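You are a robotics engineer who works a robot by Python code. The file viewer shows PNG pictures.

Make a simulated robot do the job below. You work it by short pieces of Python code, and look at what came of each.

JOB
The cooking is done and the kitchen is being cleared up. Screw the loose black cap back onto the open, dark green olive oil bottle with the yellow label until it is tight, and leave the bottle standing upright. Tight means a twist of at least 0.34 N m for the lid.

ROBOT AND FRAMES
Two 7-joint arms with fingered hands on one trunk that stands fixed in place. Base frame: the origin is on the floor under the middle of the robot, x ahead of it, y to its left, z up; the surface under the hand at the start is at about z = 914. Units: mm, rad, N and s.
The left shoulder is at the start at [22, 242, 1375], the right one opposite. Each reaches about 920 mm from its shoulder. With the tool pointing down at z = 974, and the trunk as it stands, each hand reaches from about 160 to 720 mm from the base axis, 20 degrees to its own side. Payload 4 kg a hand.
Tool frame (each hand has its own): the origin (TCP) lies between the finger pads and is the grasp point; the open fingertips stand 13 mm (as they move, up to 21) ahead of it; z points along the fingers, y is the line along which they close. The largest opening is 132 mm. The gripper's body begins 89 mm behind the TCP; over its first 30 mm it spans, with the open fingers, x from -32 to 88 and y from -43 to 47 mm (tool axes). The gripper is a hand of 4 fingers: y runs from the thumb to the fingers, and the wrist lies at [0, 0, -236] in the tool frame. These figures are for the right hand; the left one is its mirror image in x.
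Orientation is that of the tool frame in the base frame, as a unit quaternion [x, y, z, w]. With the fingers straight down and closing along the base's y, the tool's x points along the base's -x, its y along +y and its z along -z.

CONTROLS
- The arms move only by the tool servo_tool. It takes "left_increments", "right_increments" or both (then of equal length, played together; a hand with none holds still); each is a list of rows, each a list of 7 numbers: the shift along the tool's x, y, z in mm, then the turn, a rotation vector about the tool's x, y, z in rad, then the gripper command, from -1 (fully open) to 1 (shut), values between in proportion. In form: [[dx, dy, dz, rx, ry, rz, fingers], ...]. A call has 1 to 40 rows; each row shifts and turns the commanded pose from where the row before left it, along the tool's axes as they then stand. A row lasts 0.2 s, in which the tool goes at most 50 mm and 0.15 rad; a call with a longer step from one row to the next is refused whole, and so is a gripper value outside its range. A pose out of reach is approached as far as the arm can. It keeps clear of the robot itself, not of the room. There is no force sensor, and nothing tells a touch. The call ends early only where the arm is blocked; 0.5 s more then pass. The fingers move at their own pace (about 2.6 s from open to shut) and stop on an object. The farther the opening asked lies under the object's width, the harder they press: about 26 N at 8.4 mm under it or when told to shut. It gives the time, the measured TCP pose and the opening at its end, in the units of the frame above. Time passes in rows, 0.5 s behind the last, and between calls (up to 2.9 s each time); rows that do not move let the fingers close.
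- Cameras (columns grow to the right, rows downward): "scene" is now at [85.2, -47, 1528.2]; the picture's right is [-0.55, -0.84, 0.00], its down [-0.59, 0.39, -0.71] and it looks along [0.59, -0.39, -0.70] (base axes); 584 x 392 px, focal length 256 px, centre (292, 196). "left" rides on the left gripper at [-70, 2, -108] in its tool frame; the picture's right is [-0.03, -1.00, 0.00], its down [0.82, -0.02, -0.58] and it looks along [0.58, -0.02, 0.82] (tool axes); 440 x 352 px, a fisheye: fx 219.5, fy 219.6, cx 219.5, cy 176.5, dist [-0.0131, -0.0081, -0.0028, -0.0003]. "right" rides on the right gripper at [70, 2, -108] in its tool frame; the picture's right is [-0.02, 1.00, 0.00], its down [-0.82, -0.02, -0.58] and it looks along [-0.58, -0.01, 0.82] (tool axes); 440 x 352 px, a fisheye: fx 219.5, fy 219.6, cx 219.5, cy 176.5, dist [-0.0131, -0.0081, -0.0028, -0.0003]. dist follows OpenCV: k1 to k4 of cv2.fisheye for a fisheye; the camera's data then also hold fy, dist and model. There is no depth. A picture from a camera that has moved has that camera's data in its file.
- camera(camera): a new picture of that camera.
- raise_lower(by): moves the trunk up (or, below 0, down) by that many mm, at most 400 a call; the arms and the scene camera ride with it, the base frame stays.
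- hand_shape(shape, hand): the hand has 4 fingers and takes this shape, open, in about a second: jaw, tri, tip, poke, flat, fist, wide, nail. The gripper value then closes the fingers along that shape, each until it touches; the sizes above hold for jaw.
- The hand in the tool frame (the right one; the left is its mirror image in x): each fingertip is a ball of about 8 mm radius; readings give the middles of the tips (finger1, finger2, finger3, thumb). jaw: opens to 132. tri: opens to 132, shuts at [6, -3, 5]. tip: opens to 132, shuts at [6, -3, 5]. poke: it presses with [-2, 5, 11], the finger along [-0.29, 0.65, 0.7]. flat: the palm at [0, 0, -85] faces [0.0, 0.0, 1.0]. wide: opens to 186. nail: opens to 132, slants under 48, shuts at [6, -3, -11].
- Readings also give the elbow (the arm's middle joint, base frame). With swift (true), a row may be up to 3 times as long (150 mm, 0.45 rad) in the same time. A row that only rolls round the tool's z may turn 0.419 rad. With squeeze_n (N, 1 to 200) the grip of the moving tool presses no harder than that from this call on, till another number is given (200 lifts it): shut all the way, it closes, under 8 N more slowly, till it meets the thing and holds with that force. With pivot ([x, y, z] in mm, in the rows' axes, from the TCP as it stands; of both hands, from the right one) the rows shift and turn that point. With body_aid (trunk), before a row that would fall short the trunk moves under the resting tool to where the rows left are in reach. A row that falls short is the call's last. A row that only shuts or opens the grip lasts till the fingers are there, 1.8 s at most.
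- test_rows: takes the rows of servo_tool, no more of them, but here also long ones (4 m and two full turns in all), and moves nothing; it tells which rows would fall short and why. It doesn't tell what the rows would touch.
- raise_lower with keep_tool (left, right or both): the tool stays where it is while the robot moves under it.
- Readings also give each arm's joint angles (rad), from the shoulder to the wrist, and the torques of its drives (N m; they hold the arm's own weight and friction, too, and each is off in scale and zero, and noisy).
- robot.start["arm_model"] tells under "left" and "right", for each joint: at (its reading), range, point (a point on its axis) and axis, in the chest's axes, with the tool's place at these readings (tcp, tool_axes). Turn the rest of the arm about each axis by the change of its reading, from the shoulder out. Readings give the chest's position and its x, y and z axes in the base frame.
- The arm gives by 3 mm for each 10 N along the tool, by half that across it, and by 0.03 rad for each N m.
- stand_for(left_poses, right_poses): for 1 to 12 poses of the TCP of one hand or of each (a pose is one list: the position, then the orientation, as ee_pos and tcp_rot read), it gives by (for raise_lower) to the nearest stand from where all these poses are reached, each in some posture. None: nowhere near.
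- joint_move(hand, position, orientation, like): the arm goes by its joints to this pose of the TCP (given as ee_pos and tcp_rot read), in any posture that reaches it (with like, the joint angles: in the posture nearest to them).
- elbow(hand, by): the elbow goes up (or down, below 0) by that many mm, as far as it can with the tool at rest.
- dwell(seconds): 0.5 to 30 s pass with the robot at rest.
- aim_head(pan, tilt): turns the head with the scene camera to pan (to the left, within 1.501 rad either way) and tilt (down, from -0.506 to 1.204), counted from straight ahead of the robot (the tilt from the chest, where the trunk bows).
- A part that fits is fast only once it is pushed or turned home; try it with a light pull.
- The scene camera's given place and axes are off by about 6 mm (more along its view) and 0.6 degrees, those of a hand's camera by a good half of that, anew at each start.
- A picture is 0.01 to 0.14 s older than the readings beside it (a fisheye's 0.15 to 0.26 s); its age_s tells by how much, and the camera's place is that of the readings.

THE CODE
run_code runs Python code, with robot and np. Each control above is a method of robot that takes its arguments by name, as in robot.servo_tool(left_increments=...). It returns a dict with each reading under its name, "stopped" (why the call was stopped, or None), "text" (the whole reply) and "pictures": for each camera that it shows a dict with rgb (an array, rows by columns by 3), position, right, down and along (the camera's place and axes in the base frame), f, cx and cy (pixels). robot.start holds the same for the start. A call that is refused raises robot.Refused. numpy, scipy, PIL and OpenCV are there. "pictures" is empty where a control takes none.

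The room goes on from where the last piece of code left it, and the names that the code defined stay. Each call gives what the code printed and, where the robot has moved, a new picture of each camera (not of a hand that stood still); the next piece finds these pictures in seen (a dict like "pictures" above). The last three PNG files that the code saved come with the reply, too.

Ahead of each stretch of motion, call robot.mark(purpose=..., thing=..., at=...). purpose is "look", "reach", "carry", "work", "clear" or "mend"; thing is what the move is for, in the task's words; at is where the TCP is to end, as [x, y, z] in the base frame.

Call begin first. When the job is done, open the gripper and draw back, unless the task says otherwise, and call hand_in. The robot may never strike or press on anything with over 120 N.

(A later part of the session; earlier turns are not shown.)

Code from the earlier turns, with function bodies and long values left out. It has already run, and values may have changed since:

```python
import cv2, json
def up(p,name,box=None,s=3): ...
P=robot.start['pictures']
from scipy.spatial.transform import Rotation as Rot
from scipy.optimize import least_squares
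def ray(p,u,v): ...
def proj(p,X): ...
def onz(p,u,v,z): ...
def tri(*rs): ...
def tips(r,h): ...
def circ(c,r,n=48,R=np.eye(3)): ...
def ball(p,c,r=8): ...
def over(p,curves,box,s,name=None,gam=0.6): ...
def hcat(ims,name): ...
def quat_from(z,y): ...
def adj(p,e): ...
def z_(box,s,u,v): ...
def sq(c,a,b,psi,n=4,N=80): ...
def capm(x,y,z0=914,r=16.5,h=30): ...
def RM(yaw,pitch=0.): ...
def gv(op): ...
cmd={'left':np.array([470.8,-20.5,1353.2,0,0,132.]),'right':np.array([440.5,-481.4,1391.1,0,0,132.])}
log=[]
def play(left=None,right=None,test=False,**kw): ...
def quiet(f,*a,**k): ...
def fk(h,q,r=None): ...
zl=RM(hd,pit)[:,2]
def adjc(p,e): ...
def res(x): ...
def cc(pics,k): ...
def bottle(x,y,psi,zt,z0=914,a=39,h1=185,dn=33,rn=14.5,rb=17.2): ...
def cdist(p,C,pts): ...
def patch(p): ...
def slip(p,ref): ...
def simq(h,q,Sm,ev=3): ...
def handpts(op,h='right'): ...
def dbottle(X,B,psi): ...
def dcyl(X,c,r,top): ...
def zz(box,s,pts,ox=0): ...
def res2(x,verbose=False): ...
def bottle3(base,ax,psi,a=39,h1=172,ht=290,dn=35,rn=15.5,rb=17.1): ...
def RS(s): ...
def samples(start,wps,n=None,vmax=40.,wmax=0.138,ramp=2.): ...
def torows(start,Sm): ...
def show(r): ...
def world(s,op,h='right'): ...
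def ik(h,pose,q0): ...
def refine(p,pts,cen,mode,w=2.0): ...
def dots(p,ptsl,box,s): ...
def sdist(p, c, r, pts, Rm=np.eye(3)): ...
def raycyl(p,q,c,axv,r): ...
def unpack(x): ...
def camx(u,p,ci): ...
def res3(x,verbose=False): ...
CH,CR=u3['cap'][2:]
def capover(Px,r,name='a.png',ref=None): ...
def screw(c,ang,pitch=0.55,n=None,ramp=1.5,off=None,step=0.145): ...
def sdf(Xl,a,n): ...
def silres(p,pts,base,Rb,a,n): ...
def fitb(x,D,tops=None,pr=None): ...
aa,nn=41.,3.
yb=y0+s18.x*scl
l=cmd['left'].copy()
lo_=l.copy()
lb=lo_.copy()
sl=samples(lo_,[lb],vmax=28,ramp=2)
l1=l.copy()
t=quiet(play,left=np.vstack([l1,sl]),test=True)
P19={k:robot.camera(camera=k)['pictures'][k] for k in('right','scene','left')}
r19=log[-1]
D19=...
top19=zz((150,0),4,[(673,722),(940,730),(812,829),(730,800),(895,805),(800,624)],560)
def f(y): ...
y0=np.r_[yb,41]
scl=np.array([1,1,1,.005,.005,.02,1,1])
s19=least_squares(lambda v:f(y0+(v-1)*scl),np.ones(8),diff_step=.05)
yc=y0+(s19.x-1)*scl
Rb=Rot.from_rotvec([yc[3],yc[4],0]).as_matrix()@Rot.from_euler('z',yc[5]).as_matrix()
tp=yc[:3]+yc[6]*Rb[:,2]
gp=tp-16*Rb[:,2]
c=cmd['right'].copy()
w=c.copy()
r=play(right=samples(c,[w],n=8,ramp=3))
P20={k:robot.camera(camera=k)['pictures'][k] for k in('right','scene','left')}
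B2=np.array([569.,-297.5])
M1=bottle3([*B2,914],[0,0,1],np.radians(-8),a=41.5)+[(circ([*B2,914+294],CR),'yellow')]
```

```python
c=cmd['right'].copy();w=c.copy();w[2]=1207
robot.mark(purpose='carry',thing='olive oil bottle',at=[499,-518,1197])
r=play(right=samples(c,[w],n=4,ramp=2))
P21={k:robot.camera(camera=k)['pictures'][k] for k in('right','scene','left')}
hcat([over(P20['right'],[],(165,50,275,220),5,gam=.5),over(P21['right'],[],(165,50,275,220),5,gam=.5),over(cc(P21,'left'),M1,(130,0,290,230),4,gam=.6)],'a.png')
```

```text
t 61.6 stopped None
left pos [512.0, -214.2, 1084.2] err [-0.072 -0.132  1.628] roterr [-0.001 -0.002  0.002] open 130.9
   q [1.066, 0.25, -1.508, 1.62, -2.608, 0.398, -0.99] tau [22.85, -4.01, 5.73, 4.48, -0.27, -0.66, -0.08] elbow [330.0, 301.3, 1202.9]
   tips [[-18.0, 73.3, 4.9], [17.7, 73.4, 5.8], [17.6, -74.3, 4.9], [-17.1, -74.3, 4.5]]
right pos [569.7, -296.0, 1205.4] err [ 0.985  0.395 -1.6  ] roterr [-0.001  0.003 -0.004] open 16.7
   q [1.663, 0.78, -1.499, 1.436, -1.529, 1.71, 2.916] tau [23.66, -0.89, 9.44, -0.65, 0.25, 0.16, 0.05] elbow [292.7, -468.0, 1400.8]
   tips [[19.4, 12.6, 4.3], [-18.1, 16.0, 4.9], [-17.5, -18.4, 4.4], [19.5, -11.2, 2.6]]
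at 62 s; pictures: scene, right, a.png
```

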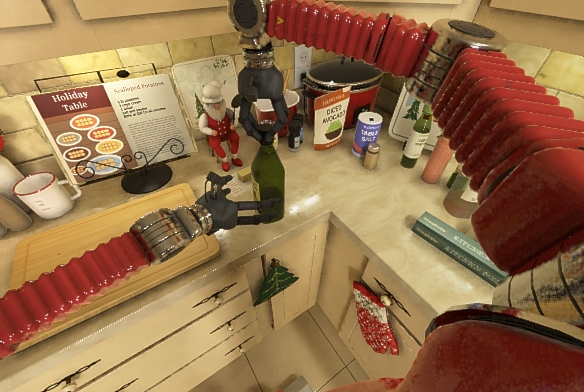

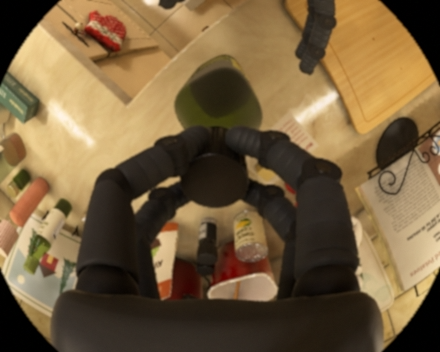

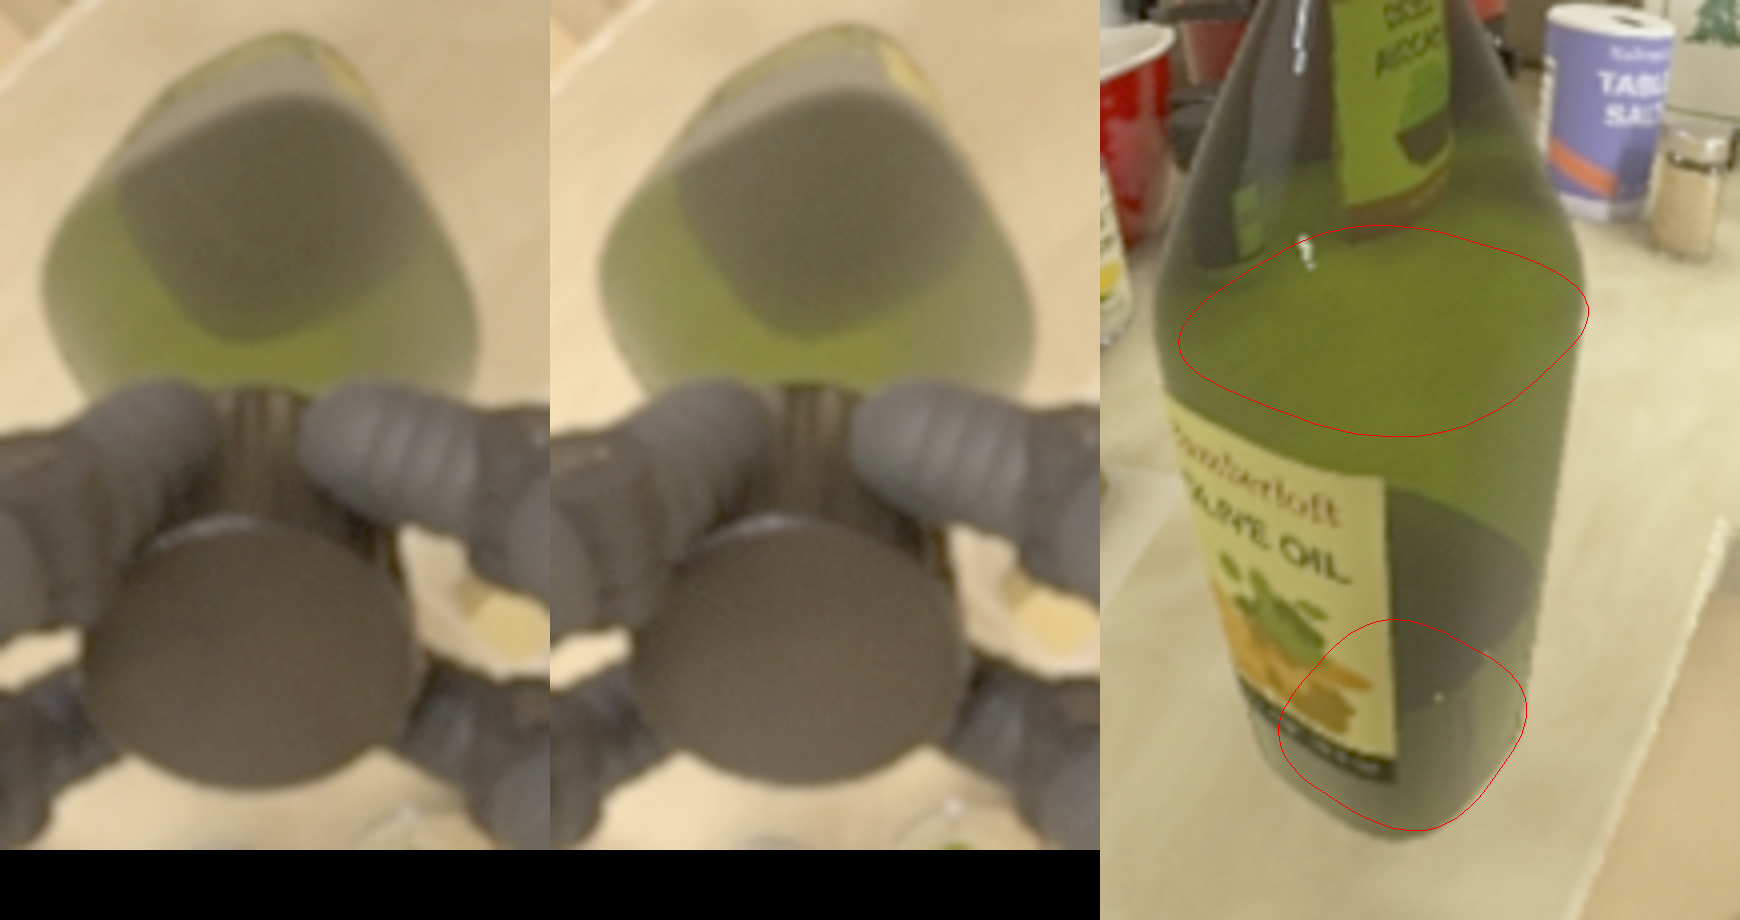

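```python
def capshift(p,ref):
    x0,y0_,x1,y1_=190,192,240,212
    a=cv2.resize(patch(ref)[y0_:y1_,x0:x1],None,fx=5,fy=5,interpolation=cv2.INTER_CUBIC);return a
def capedge(p):
    # far rim of the cap's top and near rim, rows in the right hand camera
    return refine(p,np.array([[214.,207.],[214.,152.]]),np.array([214.,180.]),'edge',w=3.5)[:,1]
print(capedge(P20['right']),capedge(P21['right']))
c=cmd['right'].copy();e=c.copy();e[:3]=[501,-524,1211];e[6]+=1.08
m=c+(e-c)*0.32;m[0]+=6;m[2]=1212
r=play(right=samples(c,[m],n=7,ramp=3))
P22={k:robot.camera(camera=k)['pictures'][k] for k in('right',)}
print(capedge(P22['right']))
hcat([over(P21['right'],[],(165,50,275,220),5,gam=.5),over(P22['right'],[],(165,50,275,220),5,gam=.5)],'a.png')
```

```text
[208.  152.6] [207.1 152.6]
t 64.0 stopped None
left pos [511.8, -214.1, 1083.7] err [-0.272 -0.032  1.128] roterr [ 0.001 -0.003  0.003] open 130.9
   q [1.065, 0.25, -1.508, 1.618, -2.608, 0.396, -0.99] tau [21.96, -5.06, 6.15, 5.33, -0.54, -0.62, -0.01] elbow [330.0, 301.3, 1202.9]
   tips [[-18.0, 73.3, 4.9], [17.7, 73.4, 5.8], [17.6, -74.3, 4.9], [-17.1, -74.3, 4.5]]
right pos [553.4, -369.6, 1214.0] err [ 0.354 -0.371  2.   ] roterr [-0.    -0.002 -0.002] open 16.7
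   q [1.667, 0.923, -1.48, 1.456, -1.536, 1.735, 2.445] tau [22.39, -0.11, 9.42, 0.14, 0.22, 0.2, 0.09] elbow [257.7, -504.7, 1395.7]
   tips [[19.4, 12.6, 4.3], [-18.1, 16.0, 4.9], [-17.5, -18.4, 4.4], [19.5, -11.2, 2.6]]
[207.2 152.6]
at 64 s; pictures: scene, right, a.png
```

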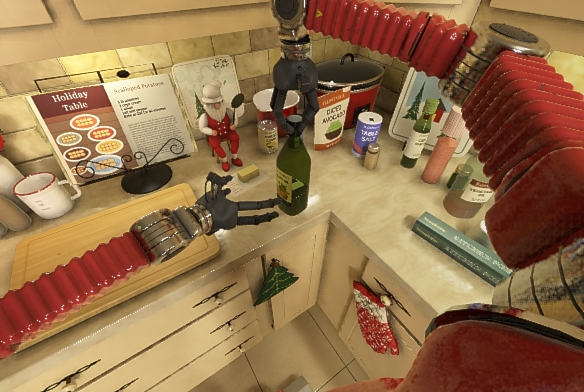

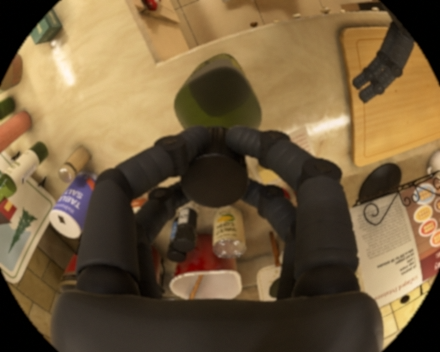

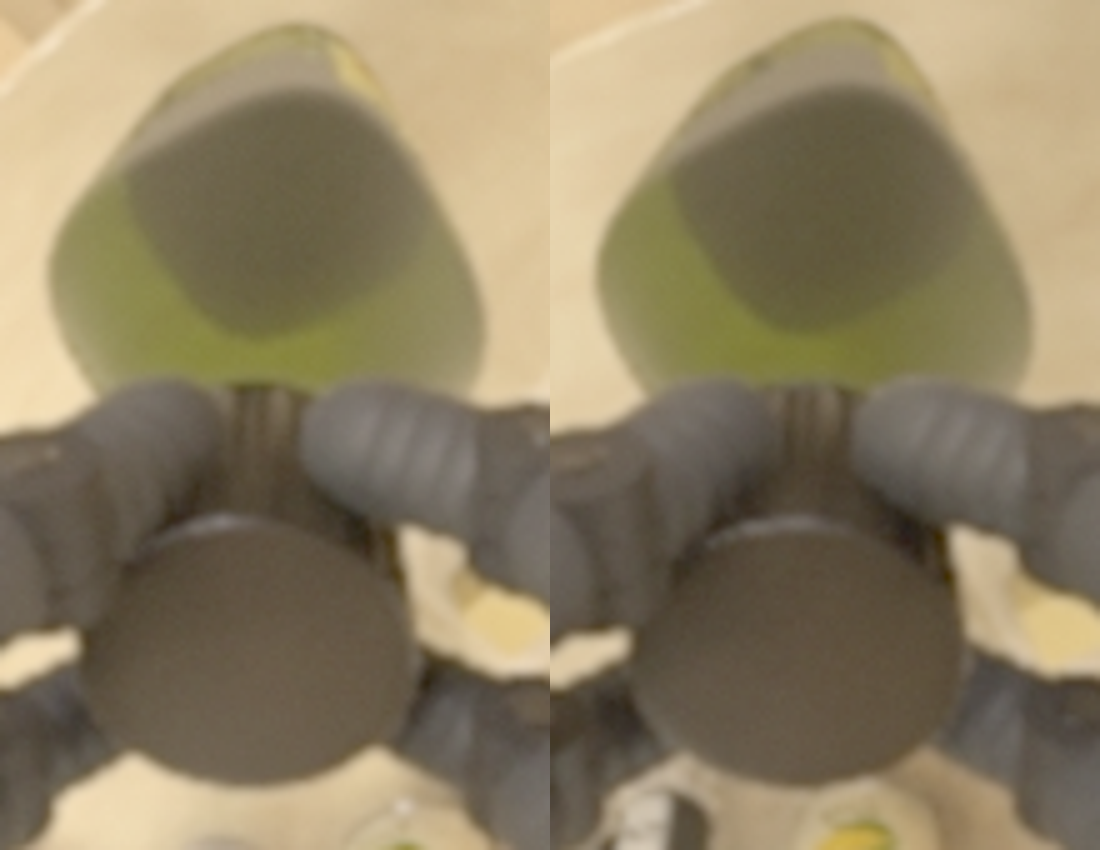

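```python
c=cmd['right'].copy();e=c.copy();e[:3]=[502,-523,1208];e[6]=c[6]+1.08*0.68
m=c+(e-c)*0.5;m[0]+=8;m[2]=1212
s1=samples(c,[m,e],n=12,ramp=3)
d1=e.copy();d1[2]=1197.5;d2=d1.copy();d2[2]=1195;d2[0]-=4
s2=samples(e,[d1,d2],n=5,ramp=2)
t=quiet(play,right=np.vstack([s1,s2]),test=True);print(t['text'].split('\n')[0])
robot.mark(purpose='carry',thing='olive oil bottle',at=[float(v) for v in d2[:3]])
if 'fall short' not in t['text']:
    r=play(right=np.vstack([s1,s2]))
P23={k:robot.camera(camera=k)['pictures'][k] for k in('right','scene','left')}
B3=np.array([500.5,-522.5])
M1=bottle3([*B3,914],[0,0,1],np.radians(-36),a=41.5)+[(circ([*B3,914+294],CR),'yellow')]
hcat([over(cc(P23,'scene'),M1,(315,90,395,220),7,gam=.55),over(cc(P23,'right'),M1,(140,20,300,230),4,gam=.55),over(cc(P23,'left'),M1,(250,0,360,140),6,gam=.6)],'a.png')
```

```text
every row is in reach
t 67.7 stopped None
left pos [513.4, -213.4, 1083.0] err [1.328 0.668 0.428] roterr [-0.    -0.004  0.003] open 130.9
   q [1.058, 0.248, -1.51, 1.609, -2.613, 0.387, -0.993] tau [22.19, -4.09, 6.48, 5.24, -0.47, -0.59, -0.05] elbow [325.8, 298.2, 1205.7]
   tips [[-18.0, 73.3, 4.9], [17.7, 73.4, 5.8], [17.6, -74.3, 4.9], [-17.1, -74.3, 4.5]]
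right pos [495.4, -520.2, 1199.6] err [-2.6  2.8  4.6] roterr [ 0.    -0.002 -0.004] open 16.7
   q [1.618, 1.215, -1.457, 1.436, -1.578, 1.723, 1.396] tau [15.4, -0.08, 7.68, 0.27, 0.18, 0.08, 0.09] elbow [177.4, -562.8, 1389.1]
   tips [[19.4, 12.6, 4.3], [-18.1, 16.0, 4.9], [-17.5, -18.4, 4.4], [19.5, -11.2, 2.6]]
at 68 s; pictures: scene, right, a.png
```

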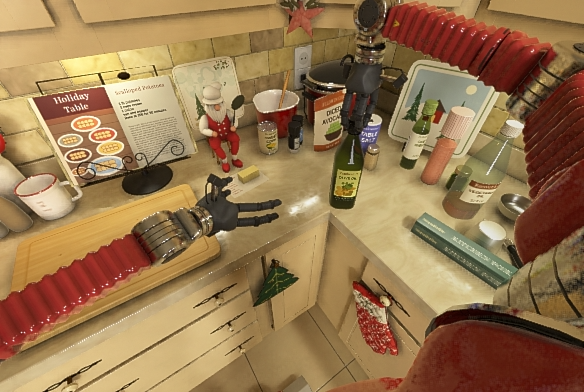

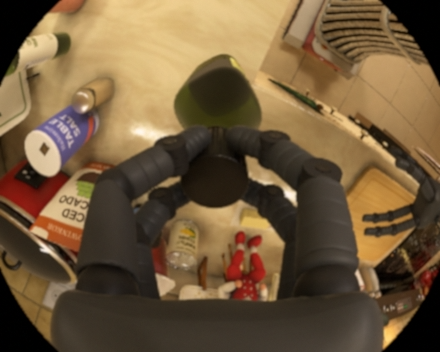

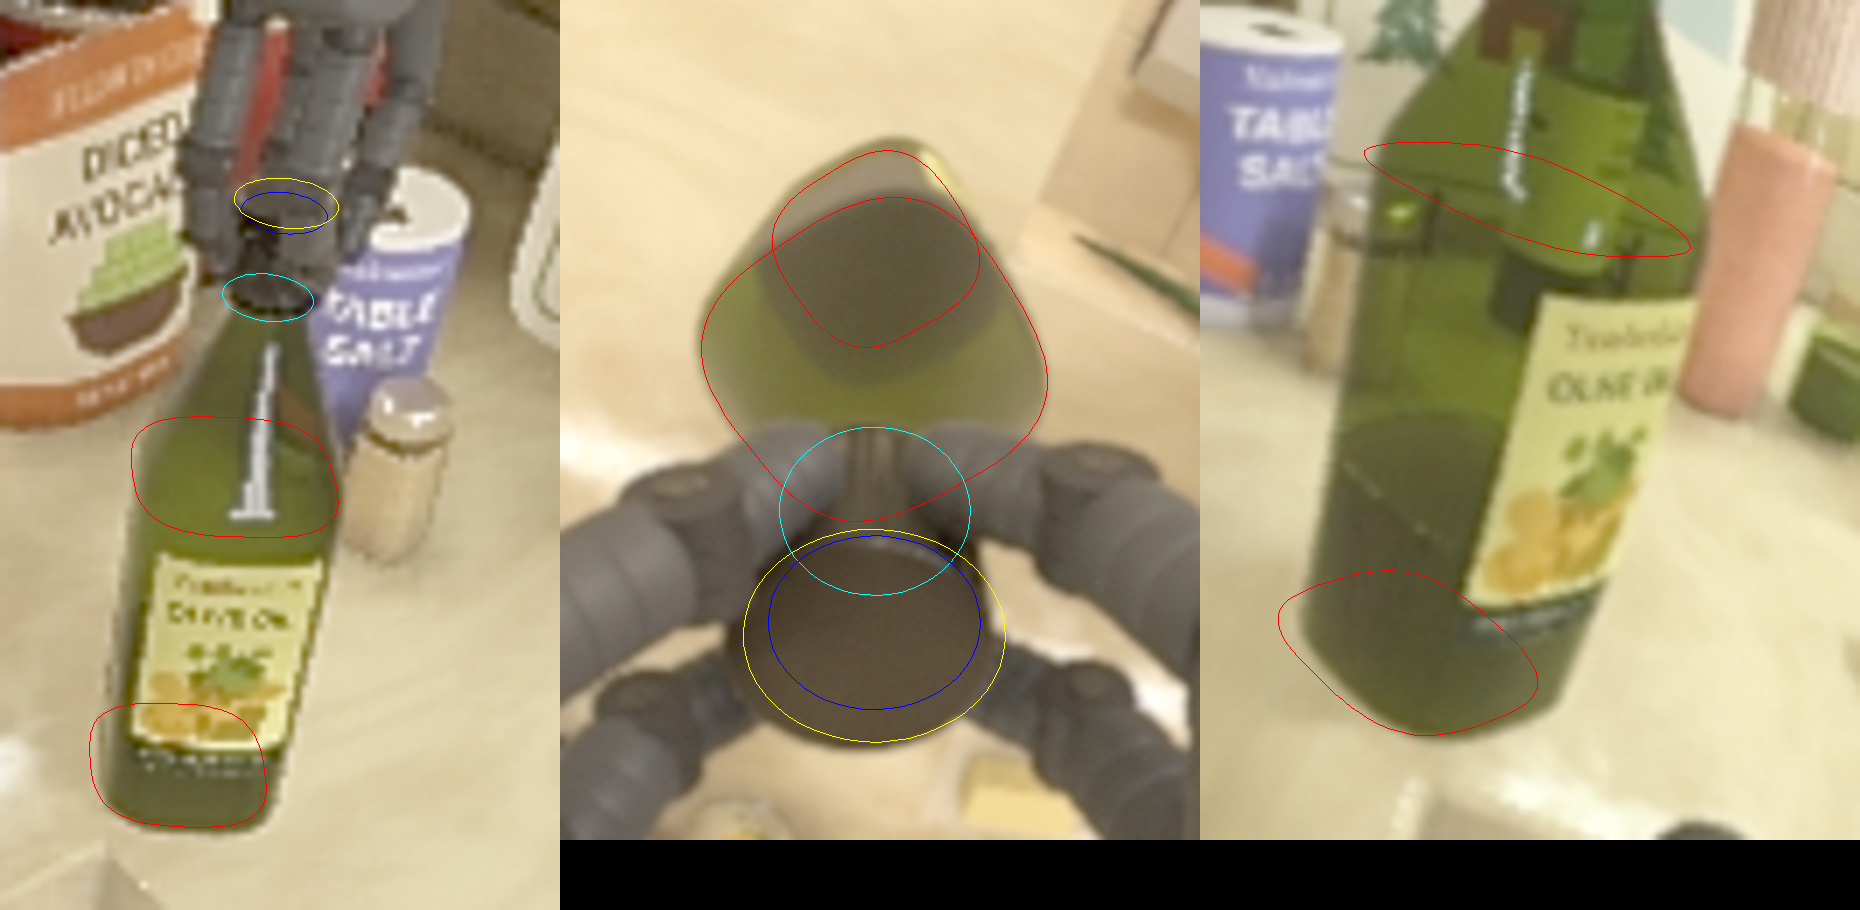

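```python
c=cmd['right'].copy();a1=c.copy();a1[0]-=2.5;a1[2]+=0.5;a2=c.copy();a2[0]-=5;a2[2]+=1
o=a2.copy();o[5]=72
u1=o.copy();u1[2]=1255;u1[5]=100
u2=u1.copy();u2[:3]=[455,-490,1335];u2[5]=132
upath=samples(o,[u1,u2],vmax=32,ramp=2)
t=quiet(play,right=np.vstack([a1,a2,o,upath]),test=True);print(t['text'].split('\n')[0])
robot.mark(purpose='clear',thing='olive oil bottle',at=[455,-490,1335])
r=play(right=np.array([a1,a2,a2,o]))
if r['right_opening']>55 and 'fall short' not in t['text']:
    r=play(right=upath)
P24={k:robot.camera(camera=k)['pictures'][k] for k in('right','scene','left')}
B3=np.array([494.5,-524])
M1=bottle3([*B3,914],[0,0,1],np.radians(-36),a=41.5)+[(circ([*B3,914+293],CR),'yellow')]
hcat([over(cc(P24,'scene'),M1,(315,90,395,220),7,gam=.55),over(cc(P24,'right'),M1,(140,20,280,200),5,gam=.55),over(cc(P24,'left'),M1,(250,0,360,140),6,gam=.6)],'a.png')
hcat([over(P['scene'],[],(180,40,560,290),2,gam=.9),over(P24['scene'],[],(180,40,560,290),2,gam=.9)],'b.png')
hcat([over(P['scene'],[],(335,105,380,150),16,gam=.5),over(P24['scene'],[],(335,105,380,150),16,gam=.5)],'c.png')
```

```text
every row is in reach
t 69.6 stopped None
left pos [513.2, -213.2, 1083.0] err [1.128 0.868 0.428] roterr [-0.004 -0.004  0.004] open 130.9
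   q [1.058, 0.248, -1.51, 1.609, -2.613, 0.387, -0.993] tau [22.01, -4.61, 6.49, 4.55, -0.56, -0.66, -0.09] elbow [328.5, 299.8, 1203.3]
   tips [[-18.0, 73.3, 4.9], [17.7, 73.4, 5.8], [17.6, -74.3, 4.9], [-17.1, -74.3, 4.5]]
right pos [491.7, -522.1, 1199.3] err [-1.3  0.9  3.3] roterr [ 0.     0.    -0.004] open 72.5
   q [1.616, 1.225, -1.456, 1.454, -1.576, 1.724, 1.401] tau [14.56, -0.82, 6.89, 0.24, 0.1, 0.2, 0.05] elbow [167.2, -567.5, 1386.5]
   tips [[18.2, 44.0, 5.0], [-18.0, 44.7, 5.1], [-18.0, -44.6, 5.5], [18.7, -43.4, 4.5]]
t 71.5 stopped None
left pos [513.3, -213.2, 1082.9] err [1.228 0.868 0.328] roterr [-0.001 -0.002  0.002] open 130.9
   q [1.061, 0.248, -1.51, 1.613, -2.611, 0.391, -0.991] tau [21.23, -5.15, 5.64, 4.86, -0.49, -0.61, -0.07] elbow [325.3, 300.1, 1205.0]
   tips [[-18.0, 73.3, 4.9], [17.7, 73.4, 5.8], [17.6, -74.3, 4.9], [-17.1, -74.3, 4.5]]
right pos [452.1, -488.0, 1336.7] err [-2.9  2.   1.7] roterr [ 0.     0.    -0.004] open 106.0
   q [1.913, 1.208, -1.44, 1.532, -1.461, 2.019, 1.532] tau [13.71, -5.31, 6.49, -0.54, 0.23, 0.25, 0.02] elbow [165.9, -562.9, 1429.6]
   tips [[17.7, 64.1, 4.8], [-17.4, 63.6, 5.4], [-17.9, -64.2, 6.4], [18.5, -65.4, 5.4]]
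at 72 s; pictures: scene, right, a.png, b.png, c.png
```

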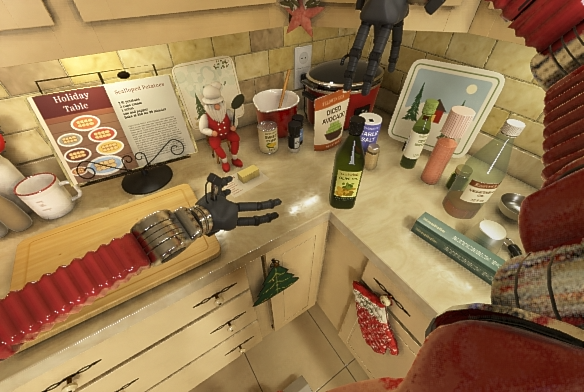

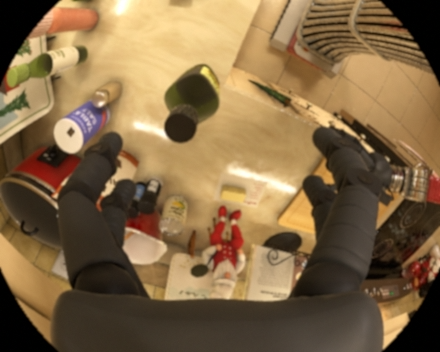

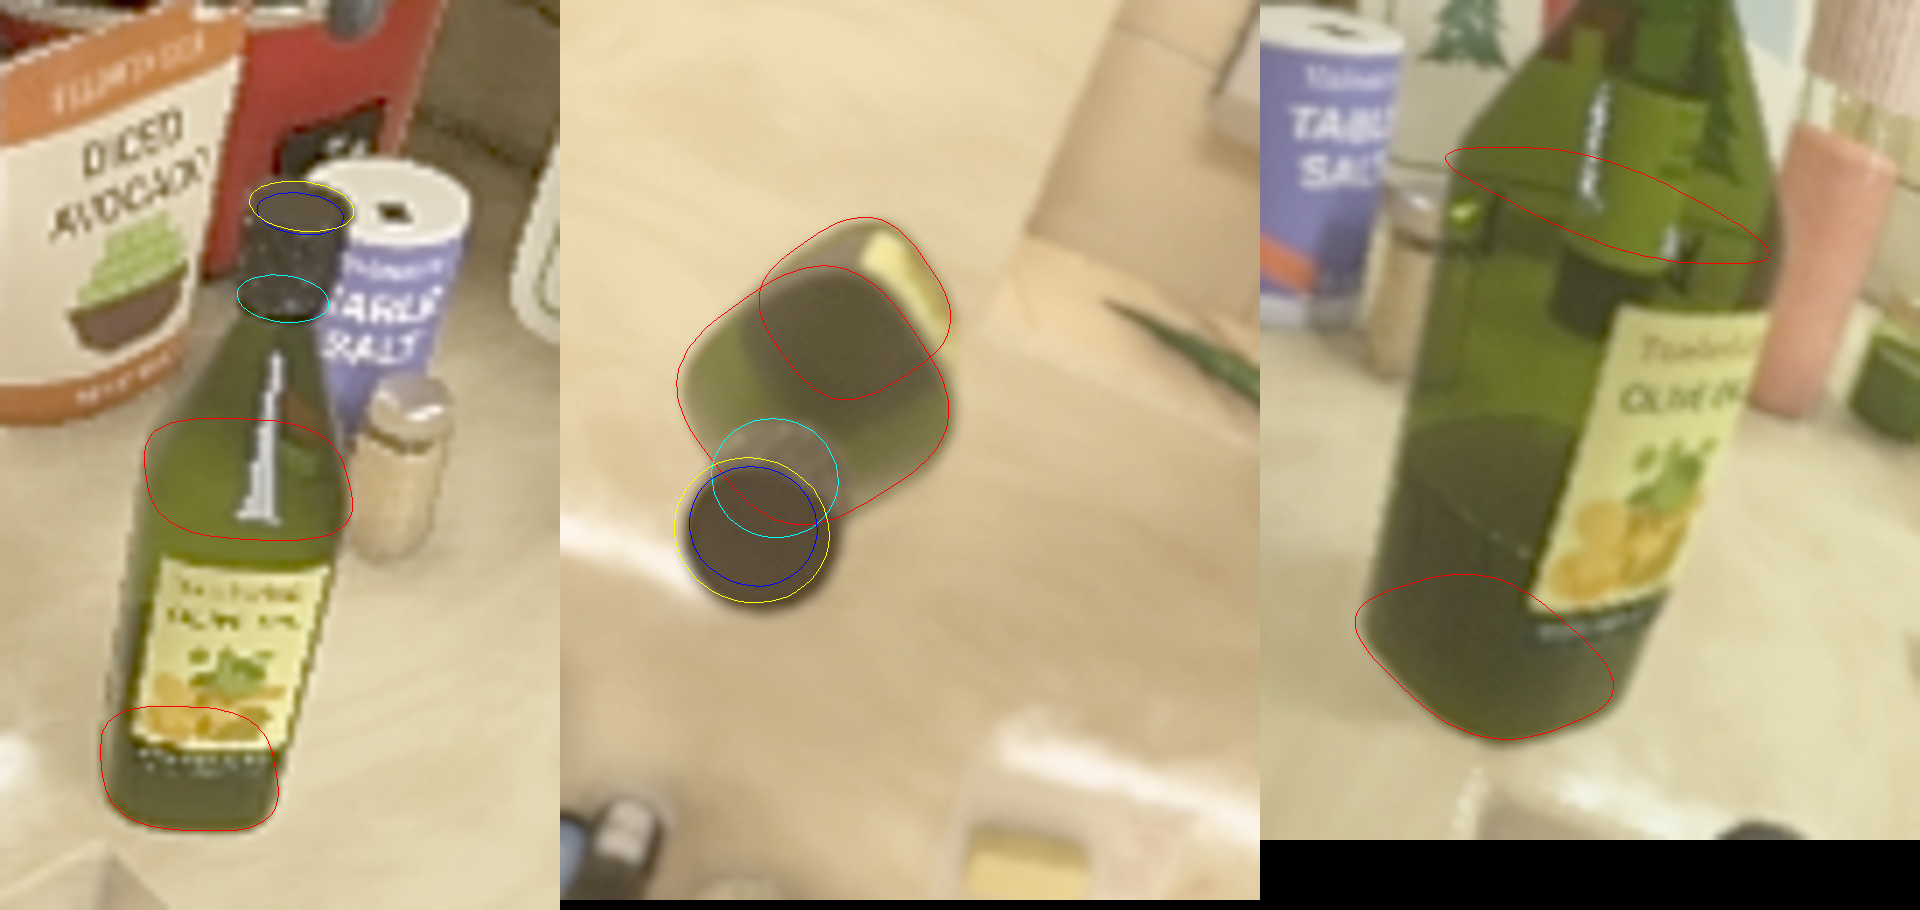

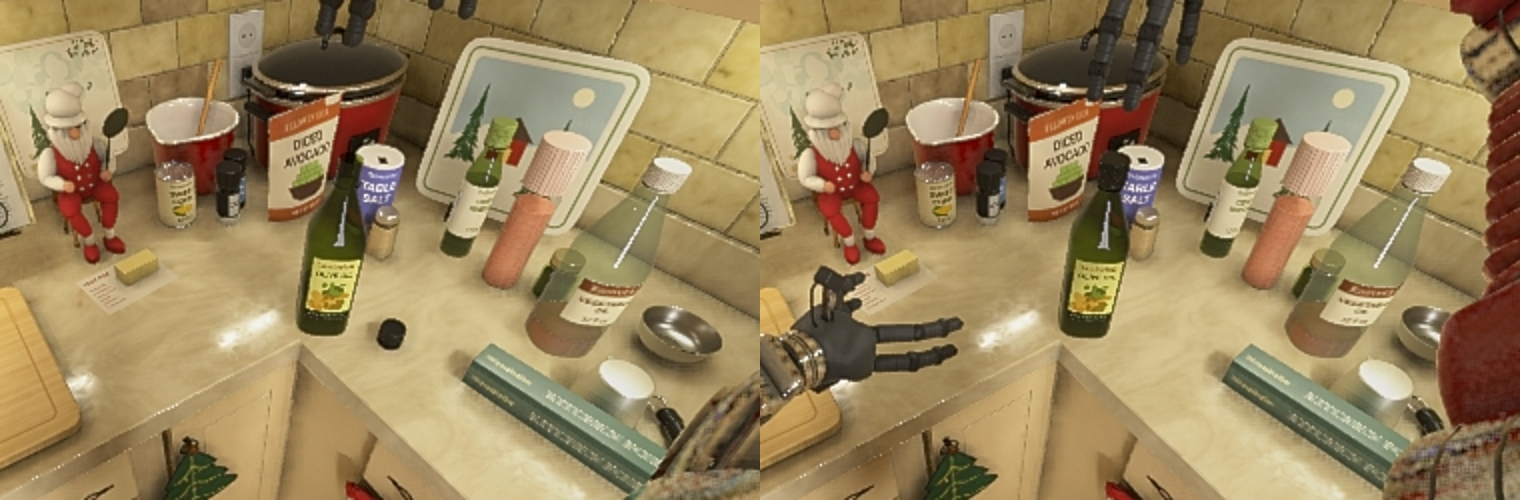

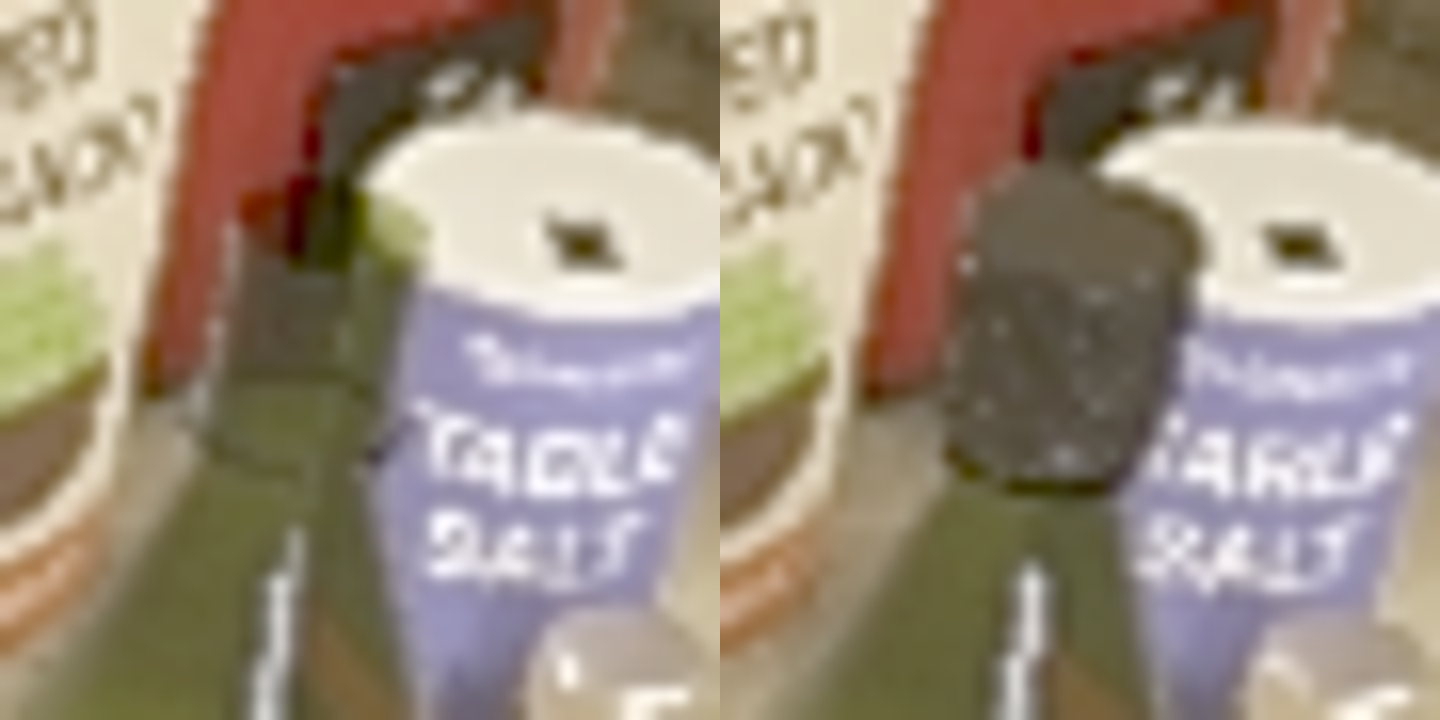

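Request:
hand_in()

```text
Handed in.
```

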